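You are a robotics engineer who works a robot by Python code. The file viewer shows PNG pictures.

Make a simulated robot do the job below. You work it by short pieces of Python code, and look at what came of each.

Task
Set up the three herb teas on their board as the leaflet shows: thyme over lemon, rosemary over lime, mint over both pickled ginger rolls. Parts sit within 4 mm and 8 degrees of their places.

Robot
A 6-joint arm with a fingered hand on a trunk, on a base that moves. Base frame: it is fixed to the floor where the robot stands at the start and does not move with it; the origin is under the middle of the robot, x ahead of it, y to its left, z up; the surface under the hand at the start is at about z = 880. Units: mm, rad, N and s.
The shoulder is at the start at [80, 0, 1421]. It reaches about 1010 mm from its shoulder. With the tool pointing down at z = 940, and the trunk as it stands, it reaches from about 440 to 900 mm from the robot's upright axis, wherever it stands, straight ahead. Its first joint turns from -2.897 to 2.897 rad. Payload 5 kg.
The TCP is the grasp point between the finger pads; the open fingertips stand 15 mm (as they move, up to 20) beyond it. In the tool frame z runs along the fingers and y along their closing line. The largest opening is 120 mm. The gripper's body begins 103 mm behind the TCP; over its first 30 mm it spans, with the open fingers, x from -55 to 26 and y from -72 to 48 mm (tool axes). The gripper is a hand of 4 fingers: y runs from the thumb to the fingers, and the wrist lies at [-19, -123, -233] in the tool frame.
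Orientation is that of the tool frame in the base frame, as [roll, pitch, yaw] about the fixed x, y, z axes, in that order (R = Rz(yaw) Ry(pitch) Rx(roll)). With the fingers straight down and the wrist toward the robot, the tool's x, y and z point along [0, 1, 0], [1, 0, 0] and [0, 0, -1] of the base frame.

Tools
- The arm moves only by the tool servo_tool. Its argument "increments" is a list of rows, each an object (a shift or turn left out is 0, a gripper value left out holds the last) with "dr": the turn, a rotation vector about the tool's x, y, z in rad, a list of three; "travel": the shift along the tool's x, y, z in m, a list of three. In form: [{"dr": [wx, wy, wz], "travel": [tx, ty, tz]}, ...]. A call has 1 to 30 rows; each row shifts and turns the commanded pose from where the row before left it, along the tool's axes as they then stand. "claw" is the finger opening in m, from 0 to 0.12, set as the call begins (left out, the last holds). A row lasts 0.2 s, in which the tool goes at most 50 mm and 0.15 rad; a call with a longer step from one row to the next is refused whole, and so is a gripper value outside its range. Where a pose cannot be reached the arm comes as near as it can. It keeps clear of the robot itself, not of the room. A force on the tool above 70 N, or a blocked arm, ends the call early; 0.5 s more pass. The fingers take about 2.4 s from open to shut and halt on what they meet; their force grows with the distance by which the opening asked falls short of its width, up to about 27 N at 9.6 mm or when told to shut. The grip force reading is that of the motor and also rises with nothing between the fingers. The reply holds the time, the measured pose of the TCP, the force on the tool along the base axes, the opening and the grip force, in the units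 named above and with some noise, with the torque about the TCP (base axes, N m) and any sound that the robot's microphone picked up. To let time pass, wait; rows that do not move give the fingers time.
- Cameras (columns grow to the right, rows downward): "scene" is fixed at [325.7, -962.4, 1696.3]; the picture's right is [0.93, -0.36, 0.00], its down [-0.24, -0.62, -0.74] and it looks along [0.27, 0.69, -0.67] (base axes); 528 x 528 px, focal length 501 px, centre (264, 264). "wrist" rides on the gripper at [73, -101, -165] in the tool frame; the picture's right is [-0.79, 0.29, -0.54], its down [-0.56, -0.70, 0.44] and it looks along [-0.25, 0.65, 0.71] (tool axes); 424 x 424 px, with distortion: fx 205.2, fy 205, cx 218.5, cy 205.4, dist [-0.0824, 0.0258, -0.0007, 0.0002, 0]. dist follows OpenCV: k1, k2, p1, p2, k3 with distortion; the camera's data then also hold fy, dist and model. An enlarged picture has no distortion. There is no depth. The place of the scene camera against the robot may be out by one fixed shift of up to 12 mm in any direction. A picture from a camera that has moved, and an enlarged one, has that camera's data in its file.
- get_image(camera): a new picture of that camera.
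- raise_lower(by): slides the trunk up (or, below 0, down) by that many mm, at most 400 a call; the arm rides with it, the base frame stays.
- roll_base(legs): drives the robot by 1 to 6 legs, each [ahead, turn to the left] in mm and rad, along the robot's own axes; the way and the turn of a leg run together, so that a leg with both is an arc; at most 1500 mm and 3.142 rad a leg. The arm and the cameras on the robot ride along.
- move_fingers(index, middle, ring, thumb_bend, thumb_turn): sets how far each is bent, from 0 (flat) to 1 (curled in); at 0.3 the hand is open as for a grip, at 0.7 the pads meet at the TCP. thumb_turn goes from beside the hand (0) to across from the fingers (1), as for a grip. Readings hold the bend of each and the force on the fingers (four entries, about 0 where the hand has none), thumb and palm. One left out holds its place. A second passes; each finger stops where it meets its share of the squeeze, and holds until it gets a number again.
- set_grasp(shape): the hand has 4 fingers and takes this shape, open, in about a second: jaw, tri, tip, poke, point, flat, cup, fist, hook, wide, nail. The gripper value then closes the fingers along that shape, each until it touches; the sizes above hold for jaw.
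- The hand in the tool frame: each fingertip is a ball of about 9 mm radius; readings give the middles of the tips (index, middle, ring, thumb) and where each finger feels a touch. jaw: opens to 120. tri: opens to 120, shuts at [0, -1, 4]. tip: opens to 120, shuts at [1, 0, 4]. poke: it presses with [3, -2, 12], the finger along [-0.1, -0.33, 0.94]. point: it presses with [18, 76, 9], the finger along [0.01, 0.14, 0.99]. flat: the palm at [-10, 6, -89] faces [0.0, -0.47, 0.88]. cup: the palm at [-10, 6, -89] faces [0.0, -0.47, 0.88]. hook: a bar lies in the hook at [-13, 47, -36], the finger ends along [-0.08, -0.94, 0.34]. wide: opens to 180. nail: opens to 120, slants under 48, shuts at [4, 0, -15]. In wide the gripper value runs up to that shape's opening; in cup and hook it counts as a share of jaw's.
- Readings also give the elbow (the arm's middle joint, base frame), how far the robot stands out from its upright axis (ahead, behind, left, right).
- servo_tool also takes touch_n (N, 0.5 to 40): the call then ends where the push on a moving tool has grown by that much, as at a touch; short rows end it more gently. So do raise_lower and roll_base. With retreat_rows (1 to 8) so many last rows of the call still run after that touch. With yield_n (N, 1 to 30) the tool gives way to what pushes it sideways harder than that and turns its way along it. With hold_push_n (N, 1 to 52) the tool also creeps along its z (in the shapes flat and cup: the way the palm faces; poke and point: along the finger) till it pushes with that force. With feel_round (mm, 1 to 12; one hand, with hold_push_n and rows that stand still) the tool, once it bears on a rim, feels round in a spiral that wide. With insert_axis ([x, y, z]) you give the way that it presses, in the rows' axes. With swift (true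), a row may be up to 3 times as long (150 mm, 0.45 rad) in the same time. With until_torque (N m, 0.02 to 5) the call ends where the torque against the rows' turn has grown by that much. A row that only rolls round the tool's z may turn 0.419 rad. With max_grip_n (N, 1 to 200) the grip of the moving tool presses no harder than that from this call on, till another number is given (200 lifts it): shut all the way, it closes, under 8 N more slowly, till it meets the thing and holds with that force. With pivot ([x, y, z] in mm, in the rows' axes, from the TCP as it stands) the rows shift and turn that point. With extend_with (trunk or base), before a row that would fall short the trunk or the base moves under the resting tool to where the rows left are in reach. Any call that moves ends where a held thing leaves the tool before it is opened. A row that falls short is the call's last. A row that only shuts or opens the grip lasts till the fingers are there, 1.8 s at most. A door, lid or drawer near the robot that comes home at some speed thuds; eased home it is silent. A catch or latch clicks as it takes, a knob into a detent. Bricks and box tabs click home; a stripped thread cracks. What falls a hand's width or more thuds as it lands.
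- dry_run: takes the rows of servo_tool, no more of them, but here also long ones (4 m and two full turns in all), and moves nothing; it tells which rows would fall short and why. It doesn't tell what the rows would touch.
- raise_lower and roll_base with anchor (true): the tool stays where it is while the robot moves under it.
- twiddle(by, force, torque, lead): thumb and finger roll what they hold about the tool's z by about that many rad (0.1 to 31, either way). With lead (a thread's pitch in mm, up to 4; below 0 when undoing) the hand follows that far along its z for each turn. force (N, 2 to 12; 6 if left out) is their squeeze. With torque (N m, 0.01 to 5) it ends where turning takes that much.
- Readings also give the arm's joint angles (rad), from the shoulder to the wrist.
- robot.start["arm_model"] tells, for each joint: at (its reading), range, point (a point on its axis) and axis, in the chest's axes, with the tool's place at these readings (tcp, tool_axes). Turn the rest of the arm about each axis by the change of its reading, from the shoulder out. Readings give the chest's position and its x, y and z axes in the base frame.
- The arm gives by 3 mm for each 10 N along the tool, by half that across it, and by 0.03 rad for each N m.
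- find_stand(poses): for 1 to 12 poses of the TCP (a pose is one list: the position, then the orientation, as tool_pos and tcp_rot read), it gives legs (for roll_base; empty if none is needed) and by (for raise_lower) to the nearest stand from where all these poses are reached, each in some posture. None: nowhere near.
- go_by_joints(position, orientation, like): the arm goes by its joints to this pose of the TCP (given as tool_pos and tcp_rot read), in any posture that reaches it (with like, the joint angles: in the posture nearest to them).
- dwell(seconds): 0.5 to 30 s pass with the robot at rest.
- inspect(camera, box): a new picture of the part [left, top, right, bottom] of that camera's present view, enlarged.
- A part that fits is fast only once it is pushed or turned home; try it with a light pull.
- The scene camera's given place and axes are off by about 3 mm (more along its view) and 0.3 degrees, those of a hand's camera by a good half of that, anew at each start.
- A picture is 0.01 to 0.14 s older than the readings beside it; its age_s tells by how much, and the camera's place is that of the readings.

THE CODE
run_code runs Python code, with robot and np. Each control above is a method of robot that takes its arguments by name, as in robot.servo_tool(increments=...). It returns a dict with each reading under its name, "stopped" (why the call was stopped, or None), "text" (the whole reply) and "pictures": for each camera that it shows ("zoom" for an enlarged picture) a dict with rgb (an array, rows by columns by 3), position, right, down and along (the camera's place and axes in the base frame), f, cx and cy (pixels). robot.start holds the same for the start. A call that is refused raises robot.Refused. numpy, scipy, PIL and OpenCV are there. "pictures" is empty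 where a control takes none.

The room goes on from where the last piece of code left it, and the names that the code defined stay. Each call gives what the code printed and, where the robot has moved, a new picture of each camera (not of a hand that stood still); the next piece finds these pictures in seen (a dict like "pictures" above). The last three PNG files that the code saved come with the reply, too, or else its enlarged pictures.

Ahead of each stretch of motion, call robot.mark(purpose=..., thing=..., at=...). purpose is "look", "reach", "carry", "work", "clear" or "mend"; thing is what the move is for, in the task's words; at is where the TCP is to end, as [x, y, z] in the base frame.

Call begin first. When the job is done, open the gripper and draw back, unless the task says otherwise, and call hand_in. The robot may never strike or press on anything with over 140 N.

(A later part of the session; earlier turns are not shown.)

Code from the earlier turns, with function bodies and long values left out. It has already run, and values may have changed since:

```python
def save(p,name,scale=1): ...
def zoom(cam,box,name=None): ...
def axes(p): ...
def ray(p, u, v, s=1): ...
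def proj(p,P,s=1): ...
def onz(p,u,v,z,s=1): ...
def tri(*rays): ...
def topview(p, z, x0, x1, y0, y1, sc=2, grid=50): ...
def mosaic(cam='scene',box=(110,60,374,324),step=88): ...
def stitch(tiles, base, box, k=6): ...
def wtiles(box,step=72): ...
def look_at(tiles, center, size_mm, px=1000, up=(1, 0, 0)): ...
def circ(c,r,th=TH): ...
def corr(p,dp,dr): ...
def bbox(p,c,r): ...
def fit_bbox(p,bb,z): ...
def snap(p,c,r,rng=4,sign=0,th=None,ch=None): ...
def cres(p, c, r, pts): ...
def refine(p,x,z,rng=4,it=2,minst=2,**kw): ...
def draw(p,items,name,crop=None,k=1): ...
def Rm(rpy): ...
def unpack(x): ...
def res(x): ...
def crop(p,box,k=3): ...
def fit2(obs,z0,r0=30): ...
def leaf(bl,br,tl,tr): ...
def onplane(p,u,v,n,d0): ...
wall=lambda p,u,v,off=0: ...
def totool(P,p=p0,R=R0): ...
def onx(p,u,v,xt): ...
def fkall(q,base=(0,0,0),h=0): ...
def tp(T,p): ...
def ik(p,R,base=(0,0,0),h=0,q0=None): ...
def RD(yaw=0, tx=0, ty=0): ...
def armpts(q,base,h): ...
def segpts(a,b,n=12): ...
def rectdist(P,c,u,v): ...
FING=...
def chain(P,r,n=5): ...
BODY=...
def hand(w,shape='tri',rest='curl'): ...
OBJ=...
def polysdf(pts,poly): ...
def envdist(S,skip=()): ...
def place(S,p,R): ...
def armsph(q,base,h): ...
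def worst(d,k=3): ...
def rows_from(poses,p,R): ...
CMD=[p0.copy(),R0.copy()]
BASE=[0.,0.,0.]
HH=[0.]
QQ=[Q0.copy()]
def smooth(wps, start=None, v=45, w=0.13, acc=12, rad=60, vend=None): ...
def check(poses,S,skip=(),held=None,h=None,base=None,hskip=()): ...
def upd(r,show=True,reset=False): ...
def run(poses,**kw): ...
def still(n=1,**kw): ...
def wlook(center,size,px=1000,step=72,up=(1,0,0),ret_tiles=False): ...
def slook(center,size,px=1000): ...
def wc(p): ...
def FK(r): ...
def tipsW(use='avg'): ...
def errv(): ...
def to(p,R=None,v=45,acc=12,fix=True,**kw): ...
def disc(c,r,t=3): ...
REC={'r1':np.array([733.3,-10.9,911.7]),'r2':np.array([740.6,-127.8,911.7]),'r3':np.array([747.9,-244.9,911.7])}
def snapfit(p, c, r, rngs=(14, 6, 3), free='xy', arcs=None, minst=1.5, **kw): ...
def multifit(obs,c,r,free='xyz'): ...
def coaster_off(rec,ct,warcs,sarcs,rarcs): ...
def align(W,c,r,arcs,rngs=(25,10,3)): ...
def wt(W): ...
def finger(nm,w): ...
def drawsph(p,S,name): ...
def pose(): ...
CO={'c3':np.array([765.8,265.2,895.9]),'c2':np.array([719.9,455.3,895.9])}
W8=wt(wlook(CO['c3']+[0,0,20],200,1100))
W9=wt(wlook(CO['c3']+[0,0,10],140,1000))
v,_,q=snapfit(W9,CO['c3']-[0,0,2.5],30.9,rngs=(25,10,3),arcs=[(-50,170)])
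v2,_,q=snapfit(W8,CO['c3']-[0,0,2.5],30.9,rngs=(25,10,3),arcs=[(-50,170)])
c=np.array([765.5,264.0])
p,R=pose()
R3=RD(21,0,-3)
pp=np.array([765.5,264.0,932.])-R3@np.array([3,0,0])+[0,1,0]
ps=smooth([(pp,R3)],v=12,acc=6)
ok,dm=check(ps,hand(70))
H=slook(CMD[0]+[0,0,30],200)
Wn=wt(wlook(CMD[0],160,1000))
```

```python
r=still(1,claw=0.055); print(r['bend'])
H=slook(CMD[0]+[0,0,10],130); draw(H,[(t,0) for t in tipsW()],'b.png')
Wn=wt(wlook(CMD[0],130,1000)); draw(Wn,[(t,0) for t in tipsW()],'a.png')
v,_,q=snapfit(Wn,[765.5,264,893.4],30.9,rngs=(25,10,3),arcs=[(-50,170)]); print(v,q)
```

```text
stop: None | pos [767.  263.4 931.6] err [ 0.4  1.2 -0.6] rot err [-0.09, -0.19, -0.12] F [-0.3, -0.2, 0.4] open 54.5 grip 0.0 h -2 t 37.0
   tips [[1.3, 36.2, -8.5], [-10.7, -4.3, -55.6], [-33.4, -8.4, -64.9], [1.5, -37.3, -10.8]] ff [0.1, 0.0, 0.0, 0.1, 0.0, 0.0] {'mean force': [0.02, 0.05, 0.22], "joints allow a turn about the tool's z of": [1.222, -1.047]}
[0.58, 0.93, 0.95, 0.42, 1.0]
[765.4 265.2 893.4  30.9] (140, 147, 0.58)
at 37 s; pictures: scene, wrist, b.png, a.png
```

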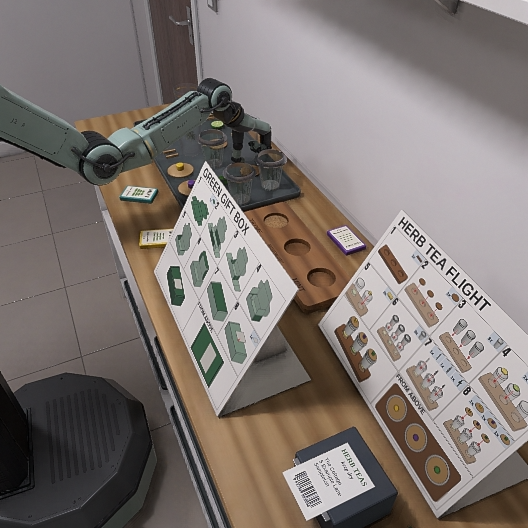

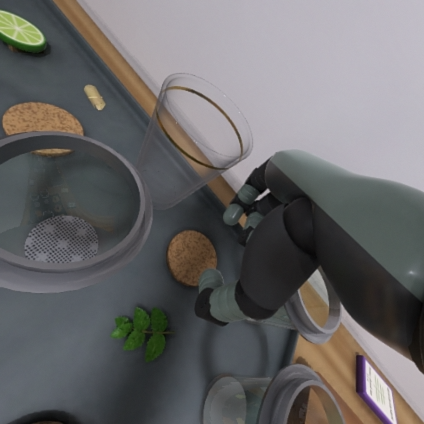

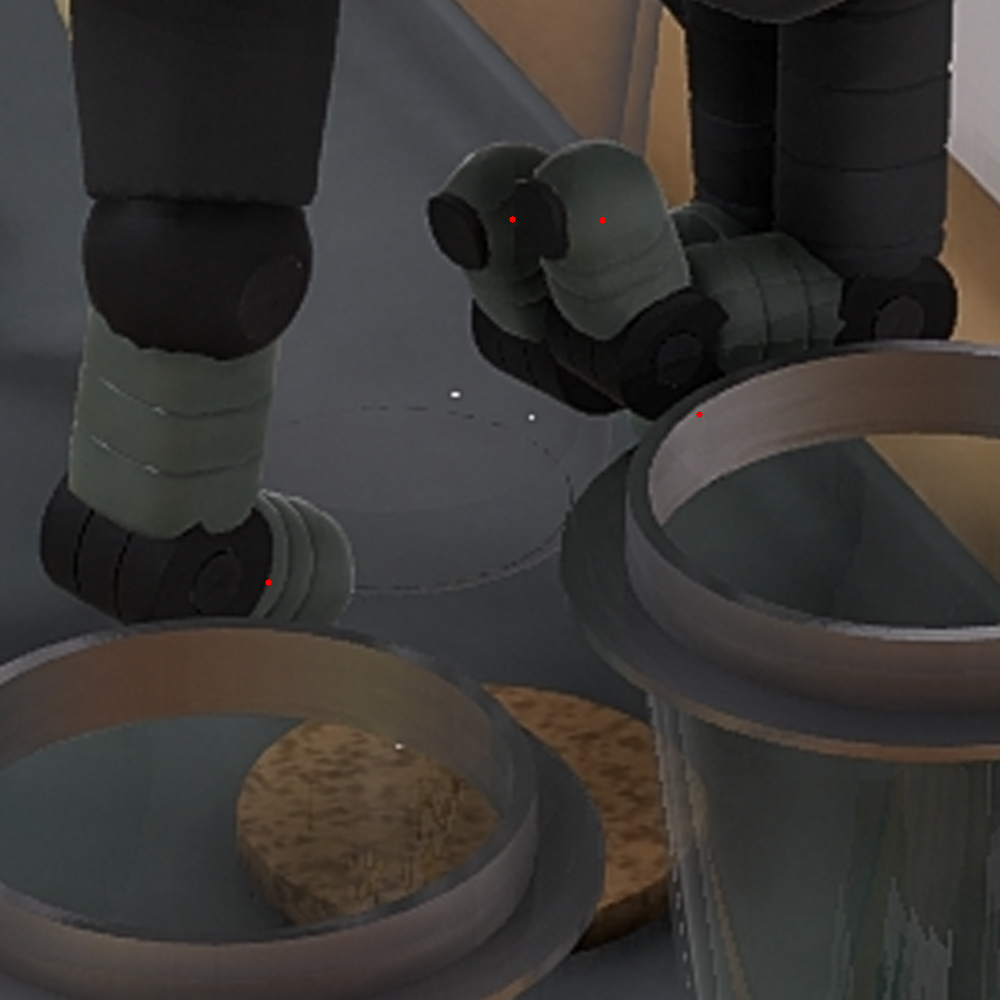

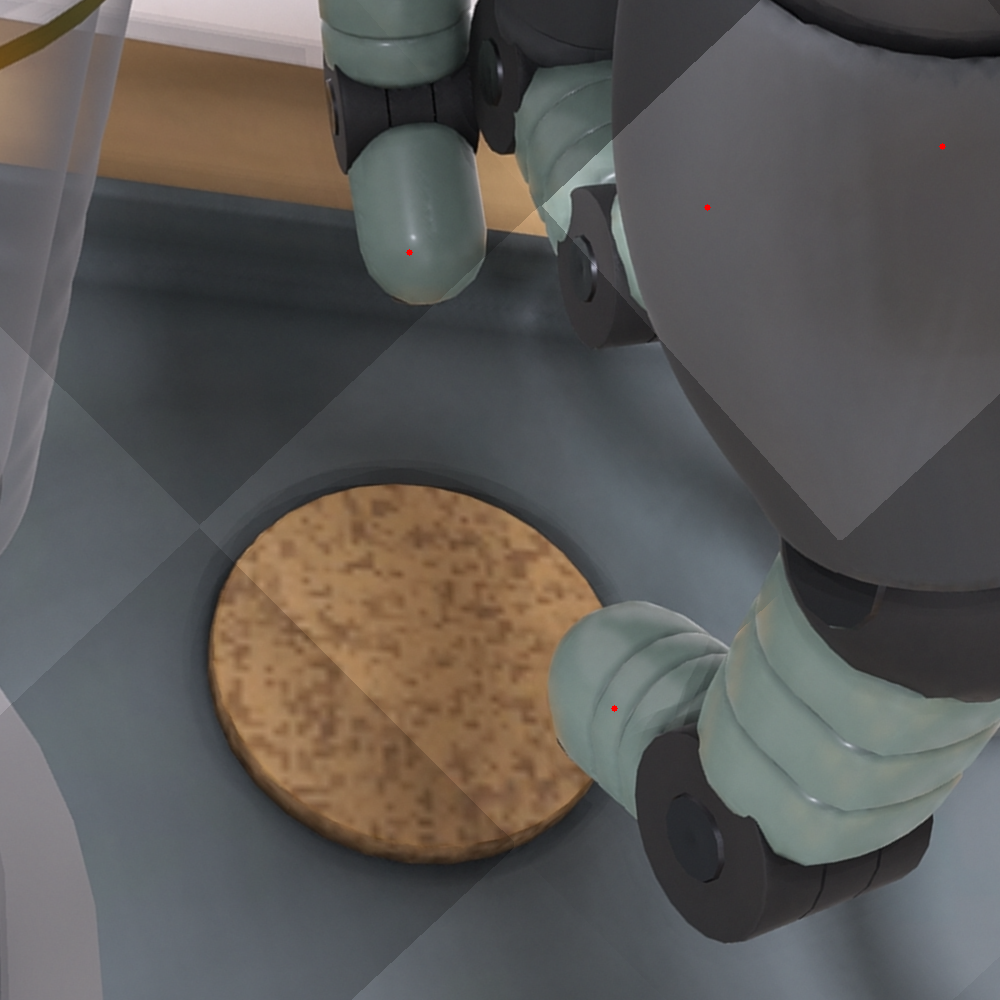

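```python
def nailhand(w):
    t=np.clip((70-w)/22.,0,1); y=w/2+9; z=2-17*t
    th=np.array([[5,-41,-100],[1,-50-0.2*(w-55),-62],[1,-y-(10+14*t),z-24+20*t],[1.5,-y,z]])
    ix=np.array([[13,30,-88],[8,58+0.3*(w-55),-48],[4,y+(10+10*t),z-17+13*t],[1.5,y,z]])
    return np.vstack([chain(th,FING['thumb'][1]),chain(ix,FING['index'][1]),finger('middle','curl'),finger('ring','curl'),BODY])
R3=RD(22,-0.6,-4.5); c=np.array([765.4,265.2,887.])
pg=c-R3@np.array([1.4,-0.55,1.0]); print(pg)
for dz in (0,5,10,20,30,40): print(dz,worst(envdist(place(nailhand(55),pg+[0,0,dz],R3)),2))
r=run(smooth([(pg+[0,0,16]-[0.4,0.5,-1],R3)],v=8,acc=5),claw=0.056)
Wn=wt(wlook(CMD[0],130,1000)); draw(Wn,[(t,0) for t in tipsW()],'a.png')
v,_,q=snapfit(Wn,[765.5,264,892],30.9,rngs=(25,10,3),arcs=[(-50,170)]); print(v,q,totool(v[:3],*pose()))
```

```text
[766.4 264.2 888.1]
0 [('g3', 5.4), ('iC', 12.3)]
5 [('g3', 4.9), ('iC', 14.3)]
10 [('g3', 4.4), ('iC', 12.3)]
20 [('g3', 3.3), ('iC', 9.9)]
30 [('g3', 4.6), ('iC', 7.7)]
40 [('g3', 5.2), ('iC', 6.9)]
stop: None | pos [767.7 263.8 905. ] err [ 1.7  0.1 -0.1] rot err [0.13, -0.08, -0.16] F [0.2, 0.3, -0.1] open 55.2 grip 0.0 h -2 t 38.5
   tips [[1.1, 36.5, -8.6], [-10.7, -4.3, -55.6], [-33.4, -8.4, -64.9], [0.3, -38.3, -10.0]] ff [0.0, 0.0, 0.1, 0.0, 0.0, 0.0] {"joints allow a turn about the tool's z of": [1.222, -1.047]}
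[767.3 263.9 892.   30.9] (93, 147, 0.75) [ 1.3 -0.5 12.9]
at 38 s; pictures: scene, wrist, a.png
```

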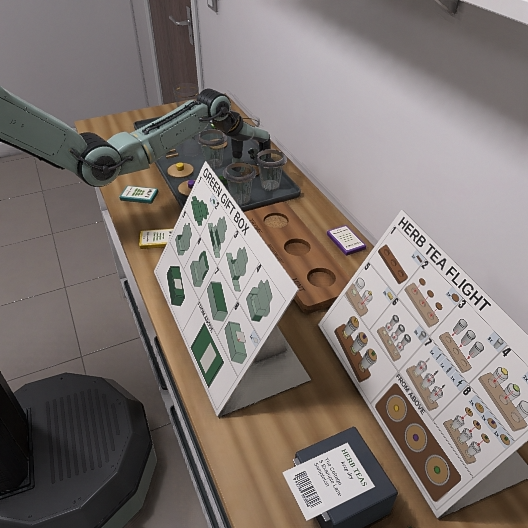

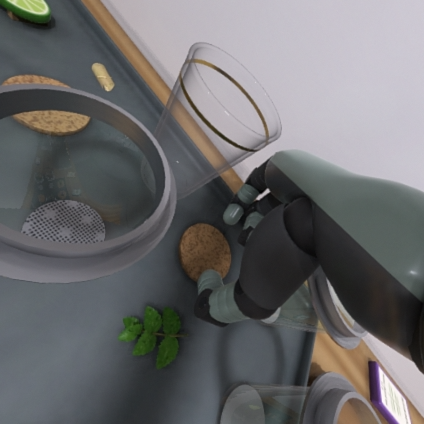

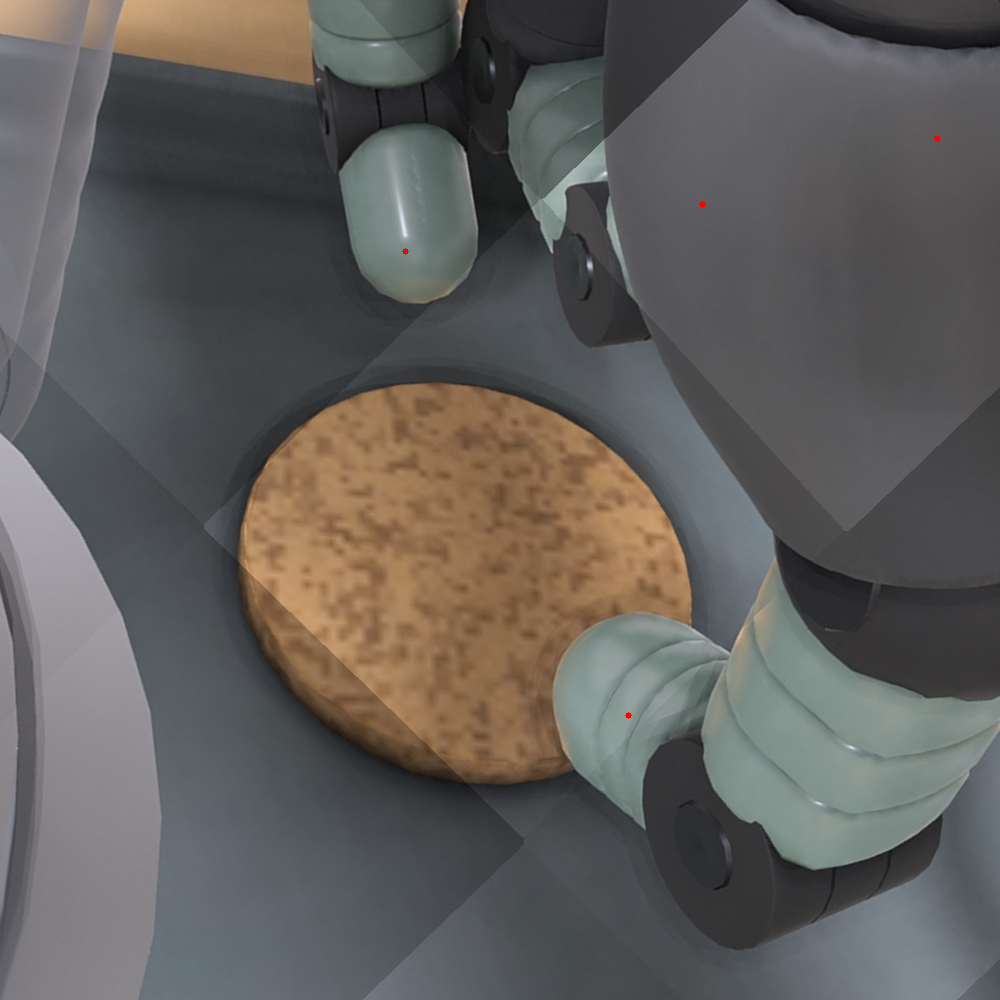

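```python
pc=CMD[0].copy()
r=run([(pc-[0,0,d],R3) for d in (4,8,11,13,15,17,19,21,23)],touch_n=3)
r=still(3,hold_push_n=4)
Wn=wt(wlook(CMD[0],110,1000)); draw(Wn,[(t,0) for t in tipsW()],'a.png')
H=slook(CMD[0]+[0,0,40],220); save(H,'b.png')
```

```text
stop: stopped in row 8: the force on the tool changed by as much as was asked; the commanded pose now lies on the row's line, as far along as the tool got | pos [767.5 263.4 889. ] err [0. 0. 0.] rot err [0.0, 0.0, 0.0] F [-0.1, 0.1, 1.5] open 55.8 grip 0.1 h -2 t 40.6
   tips [[1.1, 36.5, -8.6], [-10.7, -4.3, -55.6], [-33.4, -8.4, -64.9], [0.3, -38.3, -10.0]] ff [0.1, 0.0, 0.0, 0.0, 1.2, 0.0] {'touch': [None, None, None, [-3.4, -34.0, 2.0]], "joints allow a turn about the tool's z of": [1.222, -0.873], 'stopped in row 8': "the force on the tool changed by as much as was asked; the commanded pose now lies on the row's line, as far along as the tool got"}
stop: None | pos [767.5 263.2 888.7] err [ 0.  -0.2 -0.3] rot err [0.07, -0.03, 0.0] F [0.1, 0.1, 4.7] open 55.7 grip 0.1 h -2 t 41.5
   tips [[1.1, 36.5, -8.6], [-10.7, -4.3, -55.6], [-33.4, -8.4, -64.9], [0.3, -38.3, -10.0]] ff [1.0, 0.0, 0.1, 0.1, 2.8, 0.0] {'mean force': [0.58, 0.05, 2.94], 'touch': [[5.2, 35.5, 1.3], None, None, [-2.2, -34.1, 2.2]], "joints allow a turn about the tool's z of": [1.222, -0.873]}
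at 41 s; pictures: scene, wrist, a.png, b.png
```

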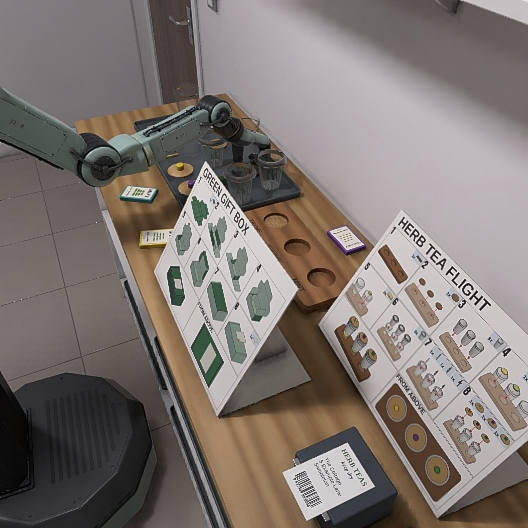

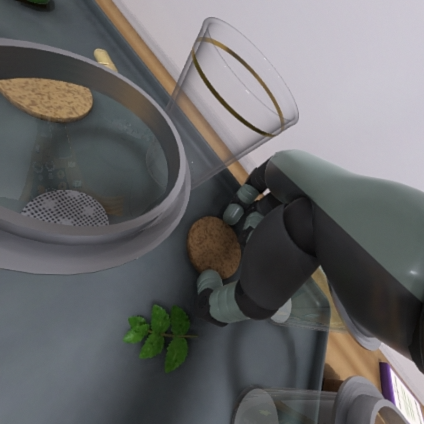

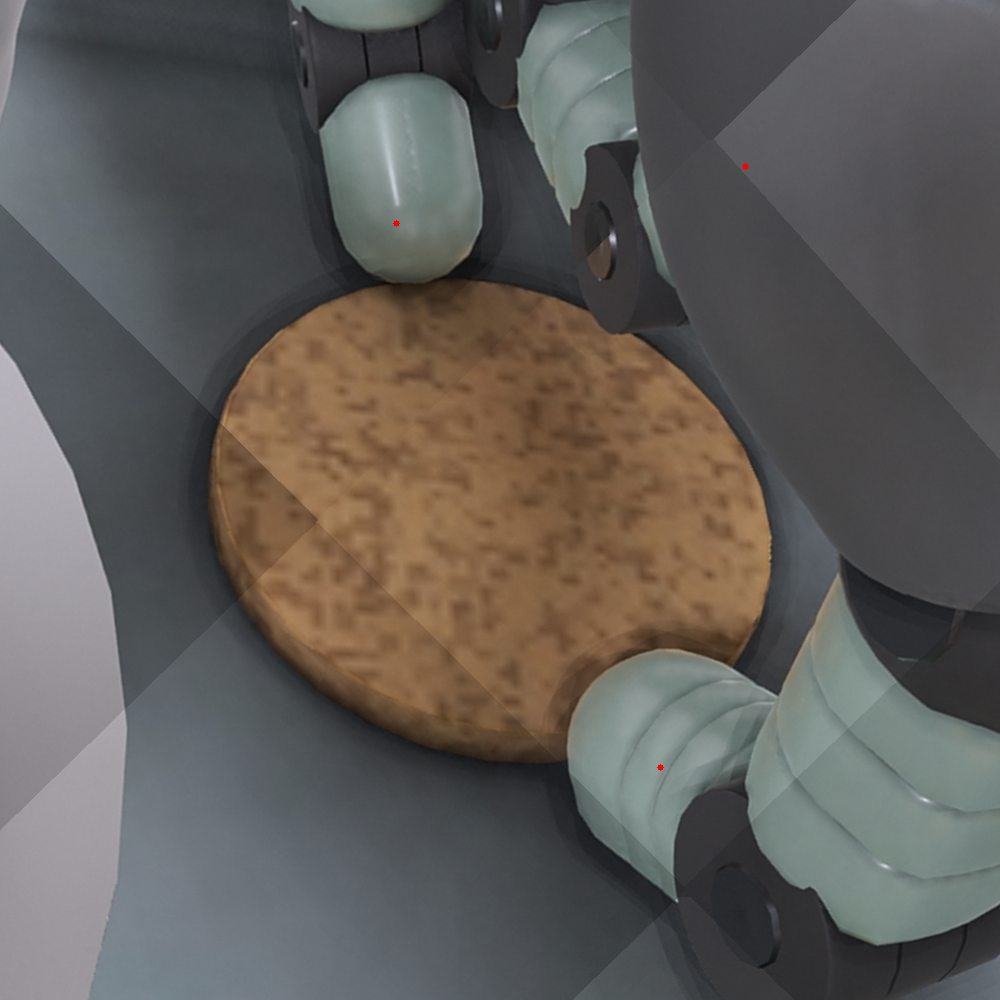

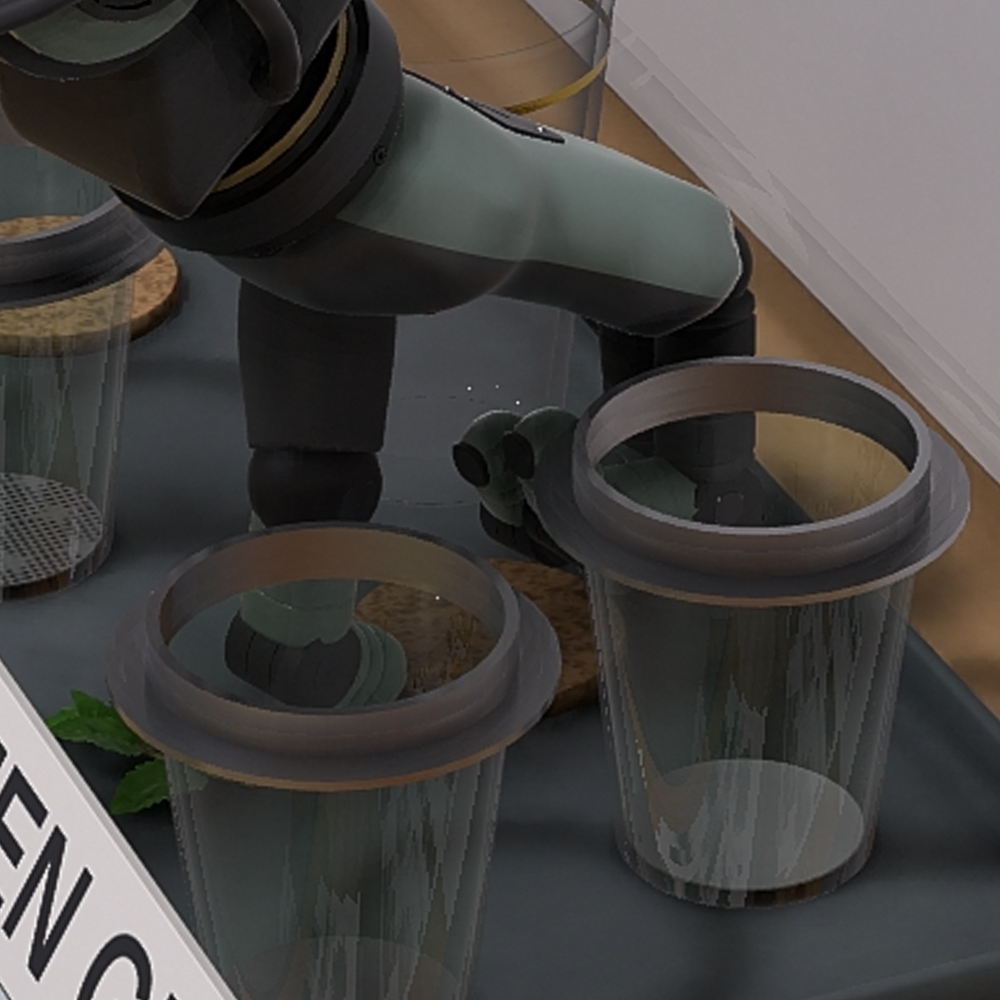

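```python
r=still(4,claw=0.052,hold_push_n=4,max_grip_n=6); upd(r,show=False,reset=True)
Wn=wt(wlook(CMD[0],110,1000)); draw(Wn,[(t,0) for t in tipsW()],'a.png')
```

```text
stop: None | pos [767.7 263.7 887.7] err [ 0.2  0.3 -1.3] rot err [0.12, -0.14, 0.01] F [0.2, -0.4, 3.9] open 54.7 grip 5.1 h -0 t 42.6
   tips [[0.9, 35.0, -8.9], [-10.4, -3.4, -64.5], [-33.2, -6.1, -73.7], [1.4, -35.9, -11.4]] ff [4.2, 0.1, 0.0, 0.0, 4.2, 0.0] {'mean force': [-0.3, -0.02, 3.47], 'touch': [[2.1, 31.0, -3.6], None, None, [2.2, -31.1, -4.8]], "joints allow a turn about the tool's z of": [1.222, -0.873]}
at 43 s; pictures: scene, wrist, a.png
```

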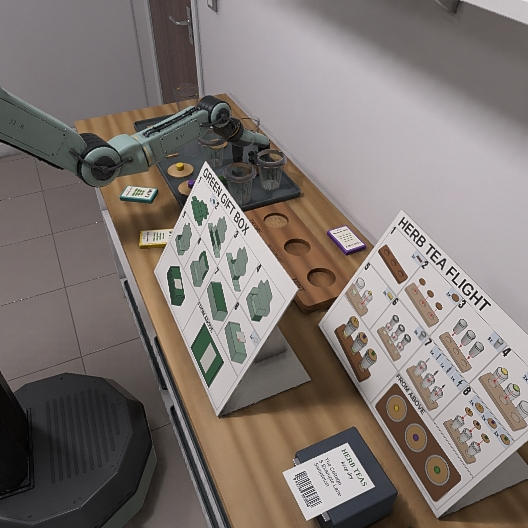

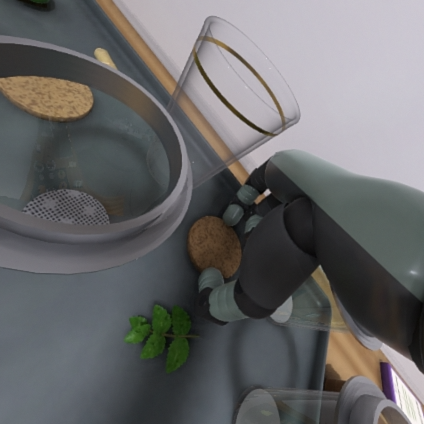

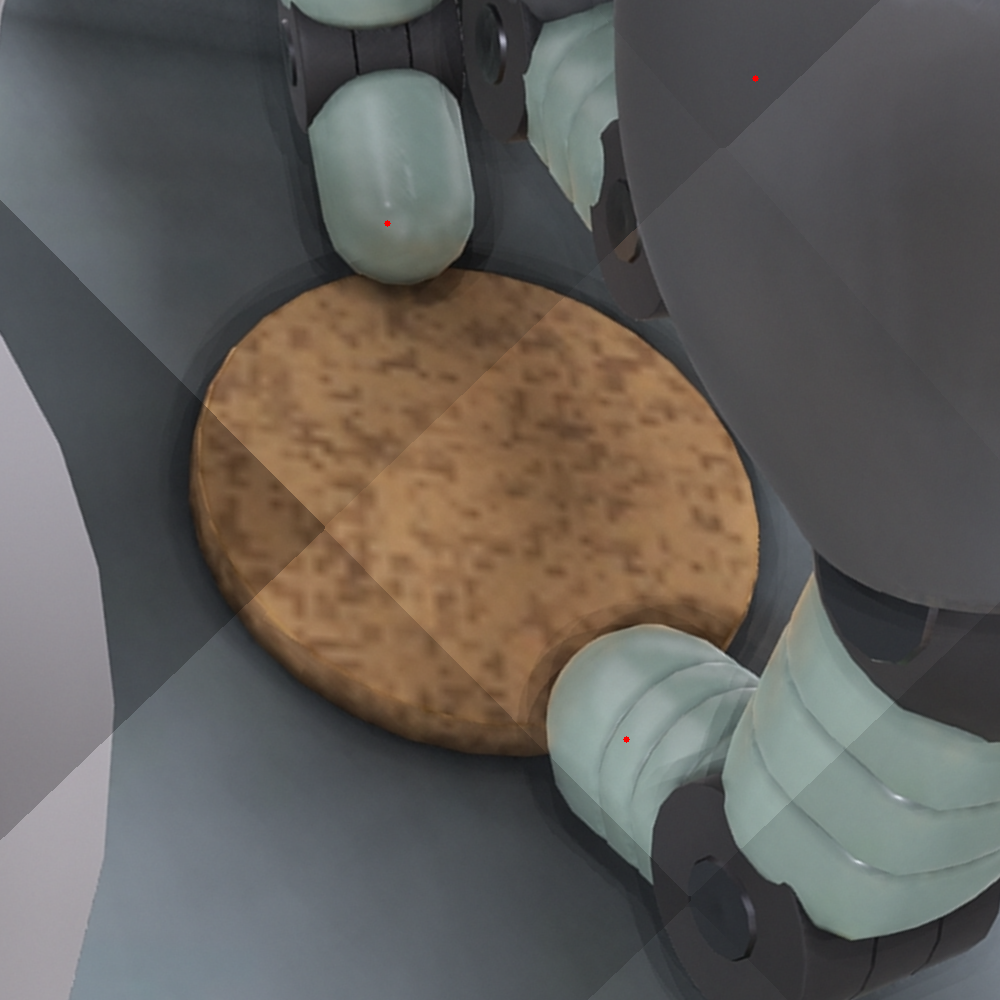

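```python
r=still(5,claw=0.047,hold_push_n=3,max_grip_n=10); upd(r,show=False,reset=True)
Wn=wt(wlook(CMD[0],110,1000)); draw(Wn,[(t,0) for t in tipsW()],'a.png')
```

```text
stop: None | pos [767.8 263.7 887.8] err [0.1 0.  0.1] rot err [-0.04, 0.11, 0.05] F [-0.1, -0.2, 2.4] open 54.3 grip 4.9 h -0 t 43.9
   tips [[0.9, 35.0, -8.9], [-10.9, -3.7, -62.9], [-32.8, -6.8, -72.4], [1.4, -35.9, -11.4]] ff [3.7, 0.0, 0.0, 0.1, 4.1, 0.1] {'mean force': [0.0, -0.62, 3.65], 'touch': [[0.7, 29.7, -3.6], None, None, [1.9, -31.0, -3.8]], "joints allow a turn about the tool's z of": [1.222, -0.873]}
at 44 s; pictures: scene, wrist, a.png
```

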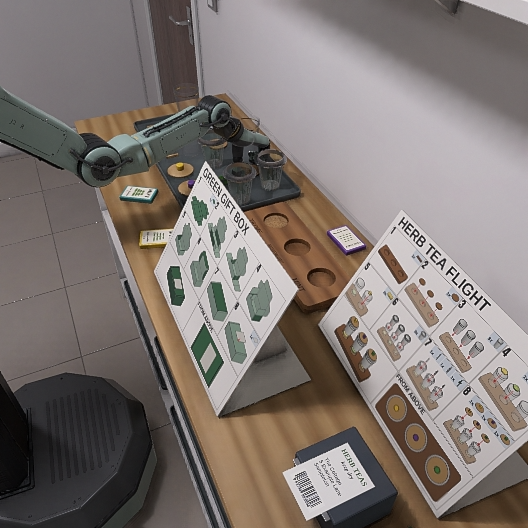

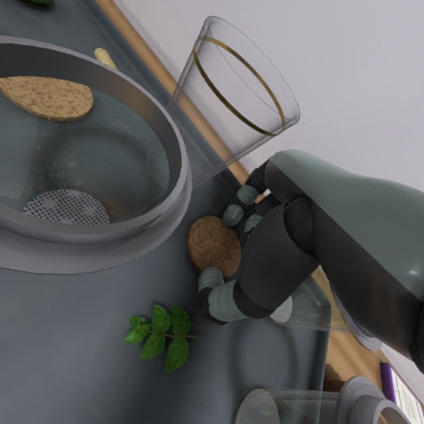

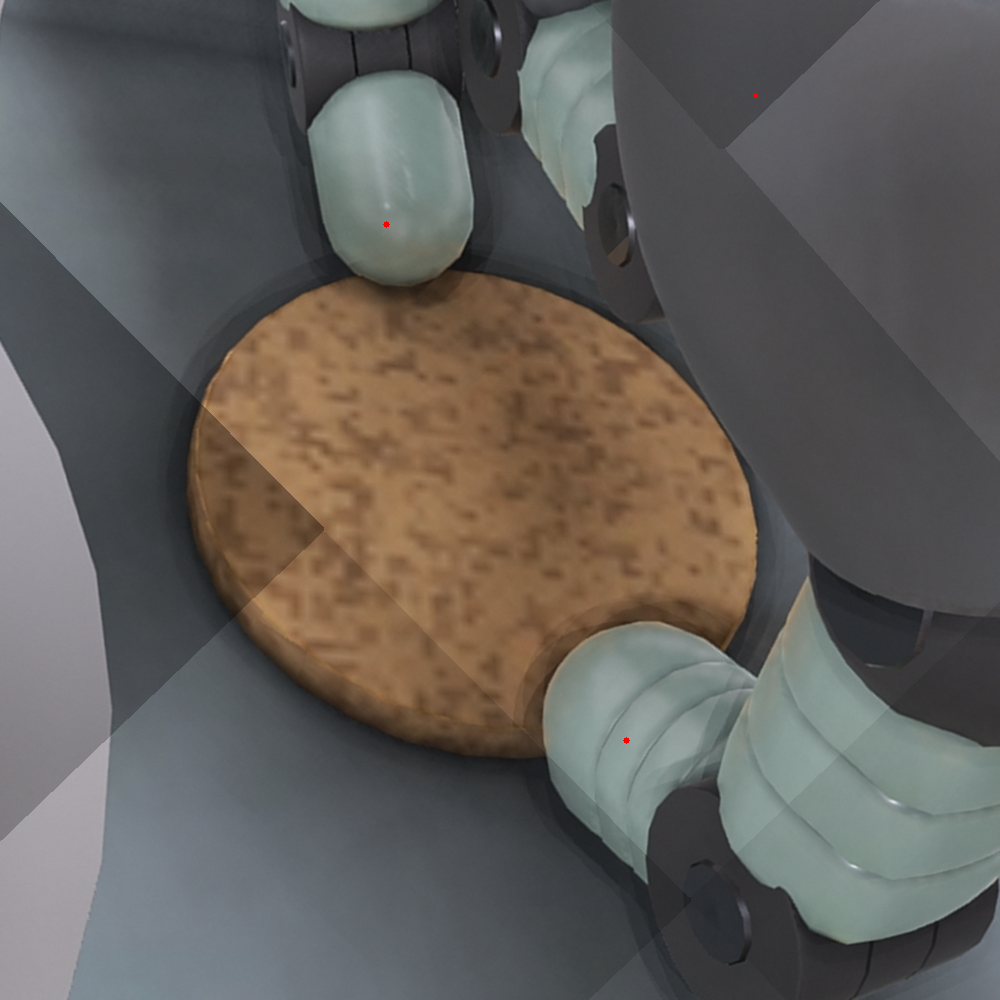

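```python
robot.mark(purpose='carry',thing='cork coaster',at=[748,-245,914])
pc=CMD[0].copy(); Rc=CMD[1].copy()
r=run([(pc+[0,0,d],Rc) for d in (0.4,0.8,1.2,1.8,2.5,3.5,5,7,9)])
Wn=wt(wlook(CMD[0],110,1000)); draw(Wn,[(t,0) for t in tipsW()],'a.png')
H=slook(CMD[0]+[0,0,0],130); save(H,'b.png')
```

```text
stop: None | pos [768.4 263.9 896.4] err [ 0.6  0.2 -0.4] rot err [0.0, 0.0, -0.06] F [-0.4, 0.2, -0.5] open 54.1 grip 9.6 h 0 t 45.9
   tips [[2.1, 34.0, -9.9], [-10.8, -3.3, -67.9], [-32.5, -4.6, -76.7], [1.4, -35.9, -11.4]] ff [7.9, 0.0, 0.0, 0.0, 7.6, 0.0] {'touch': [[0.3, 31.2, -0.5], None, None, [3.4, -30.6, -0.6]], "joints allow a turn about the tool's z of": [1.222, -0.873]}
at 46 s; pictures: scene, wrist, a.png, b.png
```

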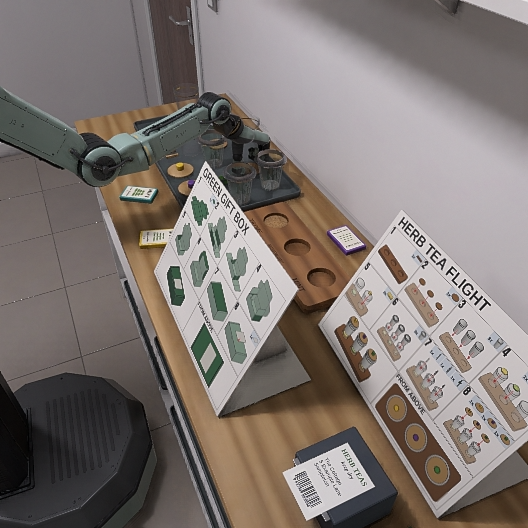

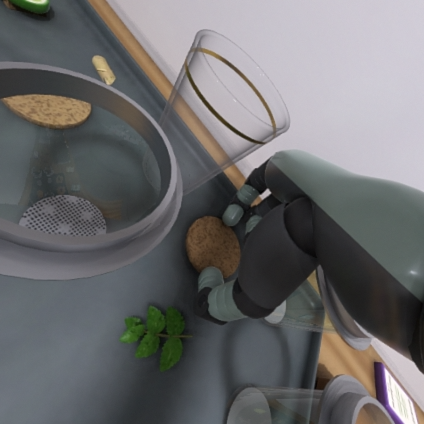

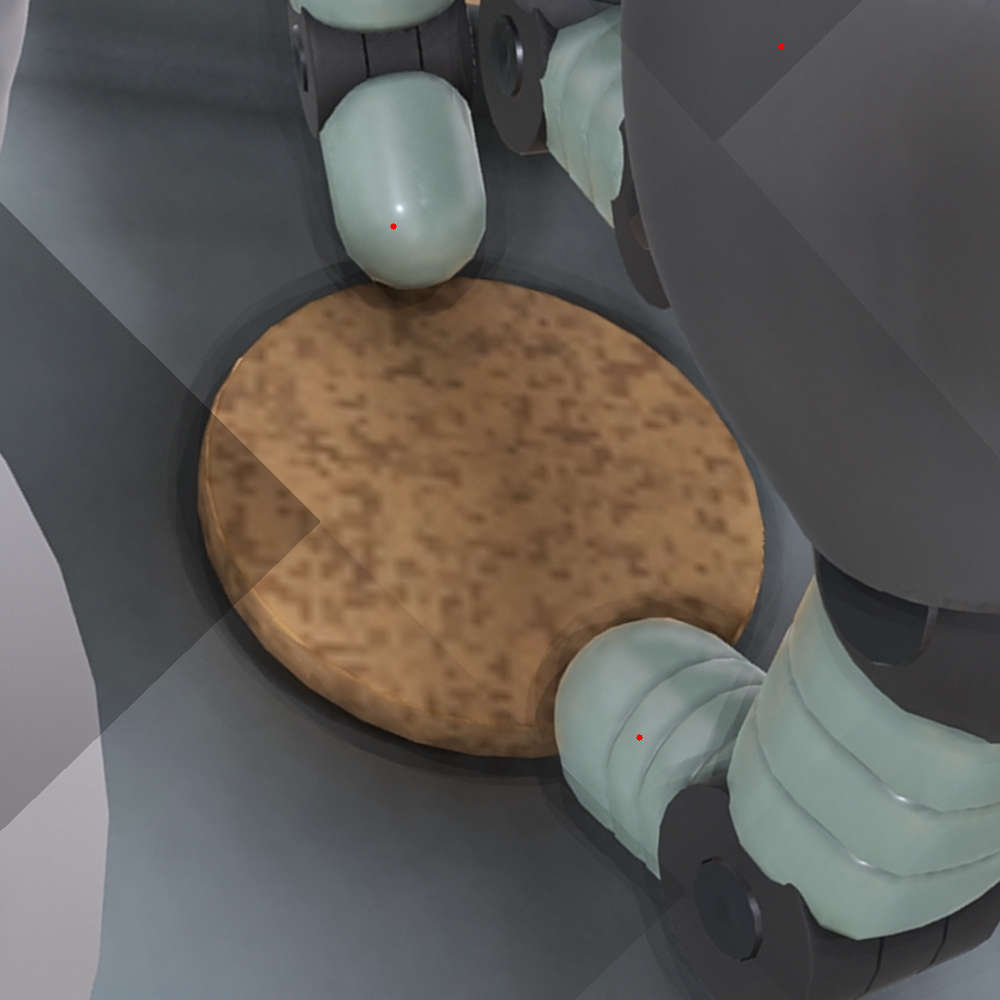

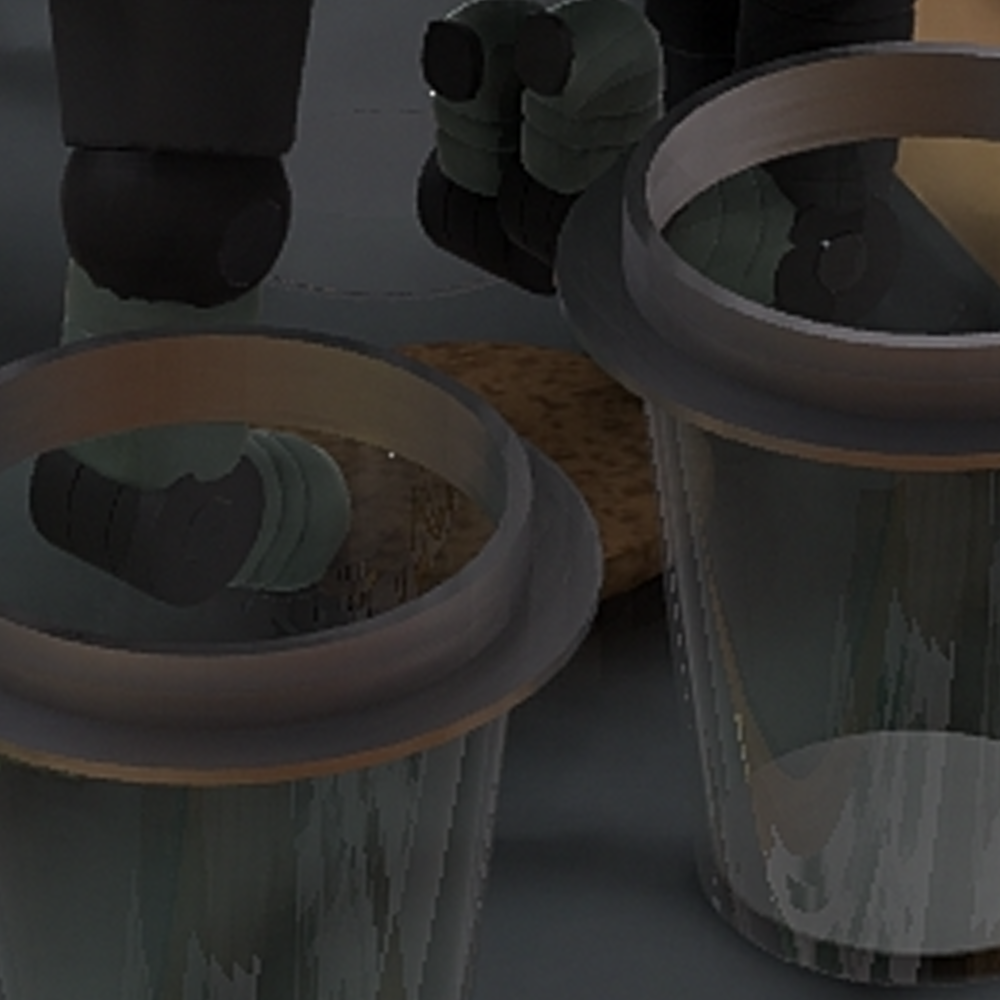

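```python
p,R=pose(); HC=disc([1.5,0,-1],31)
print([(dz,worst(envdist(np.vstack([place(nailhand(54),p+[0,0,dz],R),place(HC,p+[0,0,dz],R)])),2)) for dz in (0,10,20,30,50,70,100,120)])
def armsph(q,base,h):
    sh,el,f0,wr,T=armpts(q,base,h)
    return np.vstack([chain(np.array([sh,el,f0,wr]),[60,62,50,42],14)])
for h in (130,138):
  for yaw in (-62,-66,-70,-72,-74,-76):
    for tx in (-0.6,-4):
        R=RD(yaw,tx,-4.5); pg=np.array([747.9,-244.9,913.5])-R@np.array([1.5,0,1])
        q,e=ik(pg,R,BASE,h)
        d=envdist(armsph(q,BASE,h)); d2=envdist(place(nailhand(54),pg,R))
        print(h,yaw,tx,round(e,1),round(q[3],2),worst(d,1),worst(d2,2))
```

```text
[(0, [('g3', 5.2), ('iC', 11.9)]), (10, [('g3', 4.2), ('iC', 9.4)]), (20, [('g3', 4.8), ('iC', 7.1)]), (30, [('g3', 5.9), ('iC', 5.9)]), (50, [('g3', 8.3), ('iC', 14.1)]), (70, [('g3', 13.3), ('iC', 19.1)]), (100, [('g3', 18.1), ('iC', 29.0)]), (120, [('g3', 17.2), ('iC', 42.1)])]
130 -62 -0.6 0.0 0.52 [('gift', -4.0)] [('herb', 46.0), ('gift', 78.5)]
130 -62 -4 0.0 0.57 [('gift', -13.7)] [('herb', 48.7), ('gift', 72.9)]
130 -66 -0.6 0.0 0.4 [('gift', 5.8)] [('herb', 47.4), ('gift', 86.5)]
130 -66 -4 0.0 0.46 [('gift', -5.3)] [('herb', 48.3), ('gift', 81.8)]
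130 -70 -0.6 2.1 0.21 [('gift', 22.1)] [('herb', 44.0), ('gift', 94.8)]
130 -70 -4 0.7 0.21 [('gift', 15.1)] [('herb', 45.2), ('gift', 91.0)]
130 -72 -0.6 4.7 0.21 [('gift', 23.3)] [('herb', 42.4), ('gift', 99.0)]
130 -72 -4 3.6 0.21 [('gift', 16.5)] [('herb', 43.7), ('gift', 95.7)]
130 -74 -0.6 7.4 0.21 [('gift', 24.5)] [('herb', 40.8), ('wall', 102.4)]
130 -74 -4 6.6 0.21 [('gift', 17.9)] [('herb', 42.2), ('gift', 100.4)]
130 -76 -0.6 10.1 0.21 [('gift', 25.8)] [('herb', 39.3), ('wall', 97.8)]
130 -76 -4 9.6 0.21 [('gift', 19.4)] [('herb', 40.8), ('wall', 99.6)]
138 -62 -0.6 0.0 0.44 [('gift', 3.4)] [('herb', 46.0), ('gift', 78.5)]
138 -62 -4 0.0 0.5 [('gift', -8.1)] [('herb', 48.7), ('gift', 72.9)]
138 -66 -0.6 0.7 0.21 [('gift', 21.0)] [('herb', 47.4), ('gift', 86.5)]
138 -66 -4 0.0 0.33 [('gift', 4.9)] [('herb', 48.3), ('gift', 81.8)]
138 -70 -0.6 5.7 0.21 [('gift', 23.3)] [('herb', 44.0), ('gift', 94.8)]
138 -70 -4 4.4 0.21 [('gift', 16.3)] [('herb', 45.2), ('gift', 91.0)]
138 -72 -0.6 8.3 0.21 [('gift', 24.5)] [('herb', 42.4), ('gift', 99.0)]
138 -72 -4 7.3 0.21 [('gift', 17.7)] [('herb', 43.7), ('gift', 95.7)]
138 -74 -0.6 11.0 0.21 [('gift', 25.8)] [('herb', 40.8), ('wall', 102.4)]
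138 -74 -4 10.3 0.21 [('gift', 19.1)] [('herb', 42.2), ('gift', 100.4)]
138 -76 -0.6 13.7 0.21 [('gift', 27.0)] [('herb', 39.3), ('wall', 97.8)]
138 -76 -4 13.3 0.21 [('gift', 20.6)] [('herb', 40.8), ('wall', 99.6)]
at 46 s; pictures: none, as the robot has not moved
```

```python
for h in (138,):
  for tx in (3,6,9):
    for yaw in (-58,-62,-64,-66,-68):
        R=RD(yaw,tx,-4.5); pg=np.array([747.9,-244.9,912+4+31*np.sin(np.radians(tx))])-R@np.array([1.5,0,1])
        q,e=ik(pg,R,BASE,h)
        d=envdist(armsph(q,BASE,h)); d2=envdist(place(nailhand(54),pg,R))
        print(h,yaw,tx,pg,round(e,1),round(q[3],2),worst(d,1),worst(d2,2))
```

```text
138 -58 3 [ 746.7 -245.7  918.7] 0.0 0.49 [('gift', 8.7)] [('herb', 41.6), ('gift', 78.6)]
138 -62 3 [ 746.7 -245.6  918.7] 0.0 0.38 [('gift', 17.2)] [('herb', 43.3), ('gift', 85.4)]
138 -64 3 [ 746.7 -245.6  918.7] 0.0 0.28 [('gift', 25.3)] [('herb', 44.2), ('gift', 88.9)]
138 -66 3 [ 746.6 -245.5  918.7] 1.7 0.21 [('gift', 31.3)] [('herb', 45.2), ('gift', 92.4)]
138 -68 3 [ 746.6 -245.5  918.7] 3.9 0.21 [('gift', 32.3)] [('herb', 43.8), ('gift', 96.0)]
138 -58 6 [ 746.8 -245.7  920.3] 0.0 0.4 [('gift', 21.6)] [('herb', 38.3), ('gift', 85.5)]
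138 -62 6 [ 746.7 -245.7  920.3] 0.5 0.21 [('gift', 36.1)] [('herb', 40.2), ('gift', 91.5)]
138 -64 6 [ 746.7 -245.6  920.3] 2.3 0.21 [('gift', 37.0)] [('herb', 41.2), ('gift', 94.6)]
138 -66 6 [ 746.7 -245.6  920.3] 4.1 0.21 [('gift', 37.9)] [('herb', 41.1), ('gift', 97.7)]
138 -68 6 [ 746.6 -245.5  920.3] 6.0 0.21 [('gift', 38.7)] [('herb', 41.0), ('gift', 100.9)]
138 -58 9 [ 746.8 -245.8  922. ] 1.2 0.21 [('gift', 40.8)] [('herb', 34.2), ('gift', 92.7)]
138 -62 9 [ 746.7 -245.7  922. ] 4.1 0.21 [('gift', 42.2)] [('herb', 36.4), ('gift', 97.9)]
138 -64 9 [ 746.7 -245.7  922. ] 5.6 0.21 [('gift', 43.0)] [('herb', 36.7), ('gift', 100.5)]
138 -66 9 [ 746.7 -245.6  922. ] 7.2 0.21 [('gift', 43.8)] [('herb', 36.4), ('gift', 103.2)]
138 -68 9 [ 746.7 -245.6  922. ] 8.8 0.21 [('gift', 44.6)] [('herb', 36.2), ('gift', 105.9)]
at 46 s; pictures: none, as the robot has not moved
```

```python
r=robot.raise_lower(by=138); CMD[0]=CMD[0]+[0,0,138]; upd(r)
R4=RD(-57,6,-4.5); pg=np.array([746.8,-245.7,920.3])
wps=[(np.array([765,230,1050.]),RD(15,-0.6,-4.5)),(np.array([747,-246,1050.]),R4),(pg+[0,0,45],R4)]
ps=smooth(wps,acc=9,rad=60); ok,dm=check(ps,nailhand(54),held=HC)
if r['stopped'] is None and r['gripper_force']>5 and ok and dm>12: r=run(ps)
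print(r['joint angles'],r['elbow'],r['chest position'])
H=slook(np.array([560,-100,1170.]),420,1100); drawsph(H,armsph(QQ[0],BASE,HH[0]),'b.png')
W10=wt(wlook(REC['r3']+[0,0,20],190,1100)); draw(W10,[(REC['r3'],32.4)],'a.png')
print(worst(envdist(armsph(QQ[0],BASE,HH[0]))))
```

```text
stop: None | pos [ 768.3  263.7 1033.1] err [ 0.5  0.  -1.7] rot err [-0.02, 0.05, -0.0] F [-0.3, -0.5, 0.3] open 54.1 grip 10.2 h 135 t 48.1
   tips [[2.1, 34.0, -9.9], [-11.1, -3.2, -69.0], [-32.5, -4.6, -76.7], [1.4, -35.9, -11.4]] ff [8.0, 0.1, 0.1, 0.0, 7.8, 0.1] {'touch': [[0.5, 30.1, -0.8], None, None, [2.6, -30.5, -1.5]]}
rows 19 ikerr 0.0 q3min 0.76 q5max 1.40 dq 0.10 [('arm-gift', 32.6), ('held-g3', 33.2), ('herb', 39.0), ('g3', 45.8)]
stop: None | pos [ 749.7 -245.4  966. ] err [2.9 0.3 0.7] rot err [-0.26, -0.18, 0.36] F [0.3, 0.0, 0.0] open 54.1 grip 10.4 h 135 t 52.4
   tips [[2.1, 34.0, -9.9], [-11.1, -3.2, -69.0], [-32.5, -4.6, -76.7], [1.4, -35.9, -11.4]] ff [7.8, 0.1, 0.0, 0.0, 7.4, 0.0] {'touch': [[1.6, 30.8, -0.4], None, None, [1.6, -30.7, -0.3]], "joints allow a turn about the tool's z of": [0.175, -1.222]}
[0.262, 0.73, 0.0, 0.752, -0.447, -1.138, 0.817] [370.2, -78.2, 1278.3] [0.0, 0.7, 1556.8]
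[('gift', 33.3), ('wall', 201.4), ('herb', 203.4)]
at 52 s; pictures: scene, wrist, b.png, a.png
```

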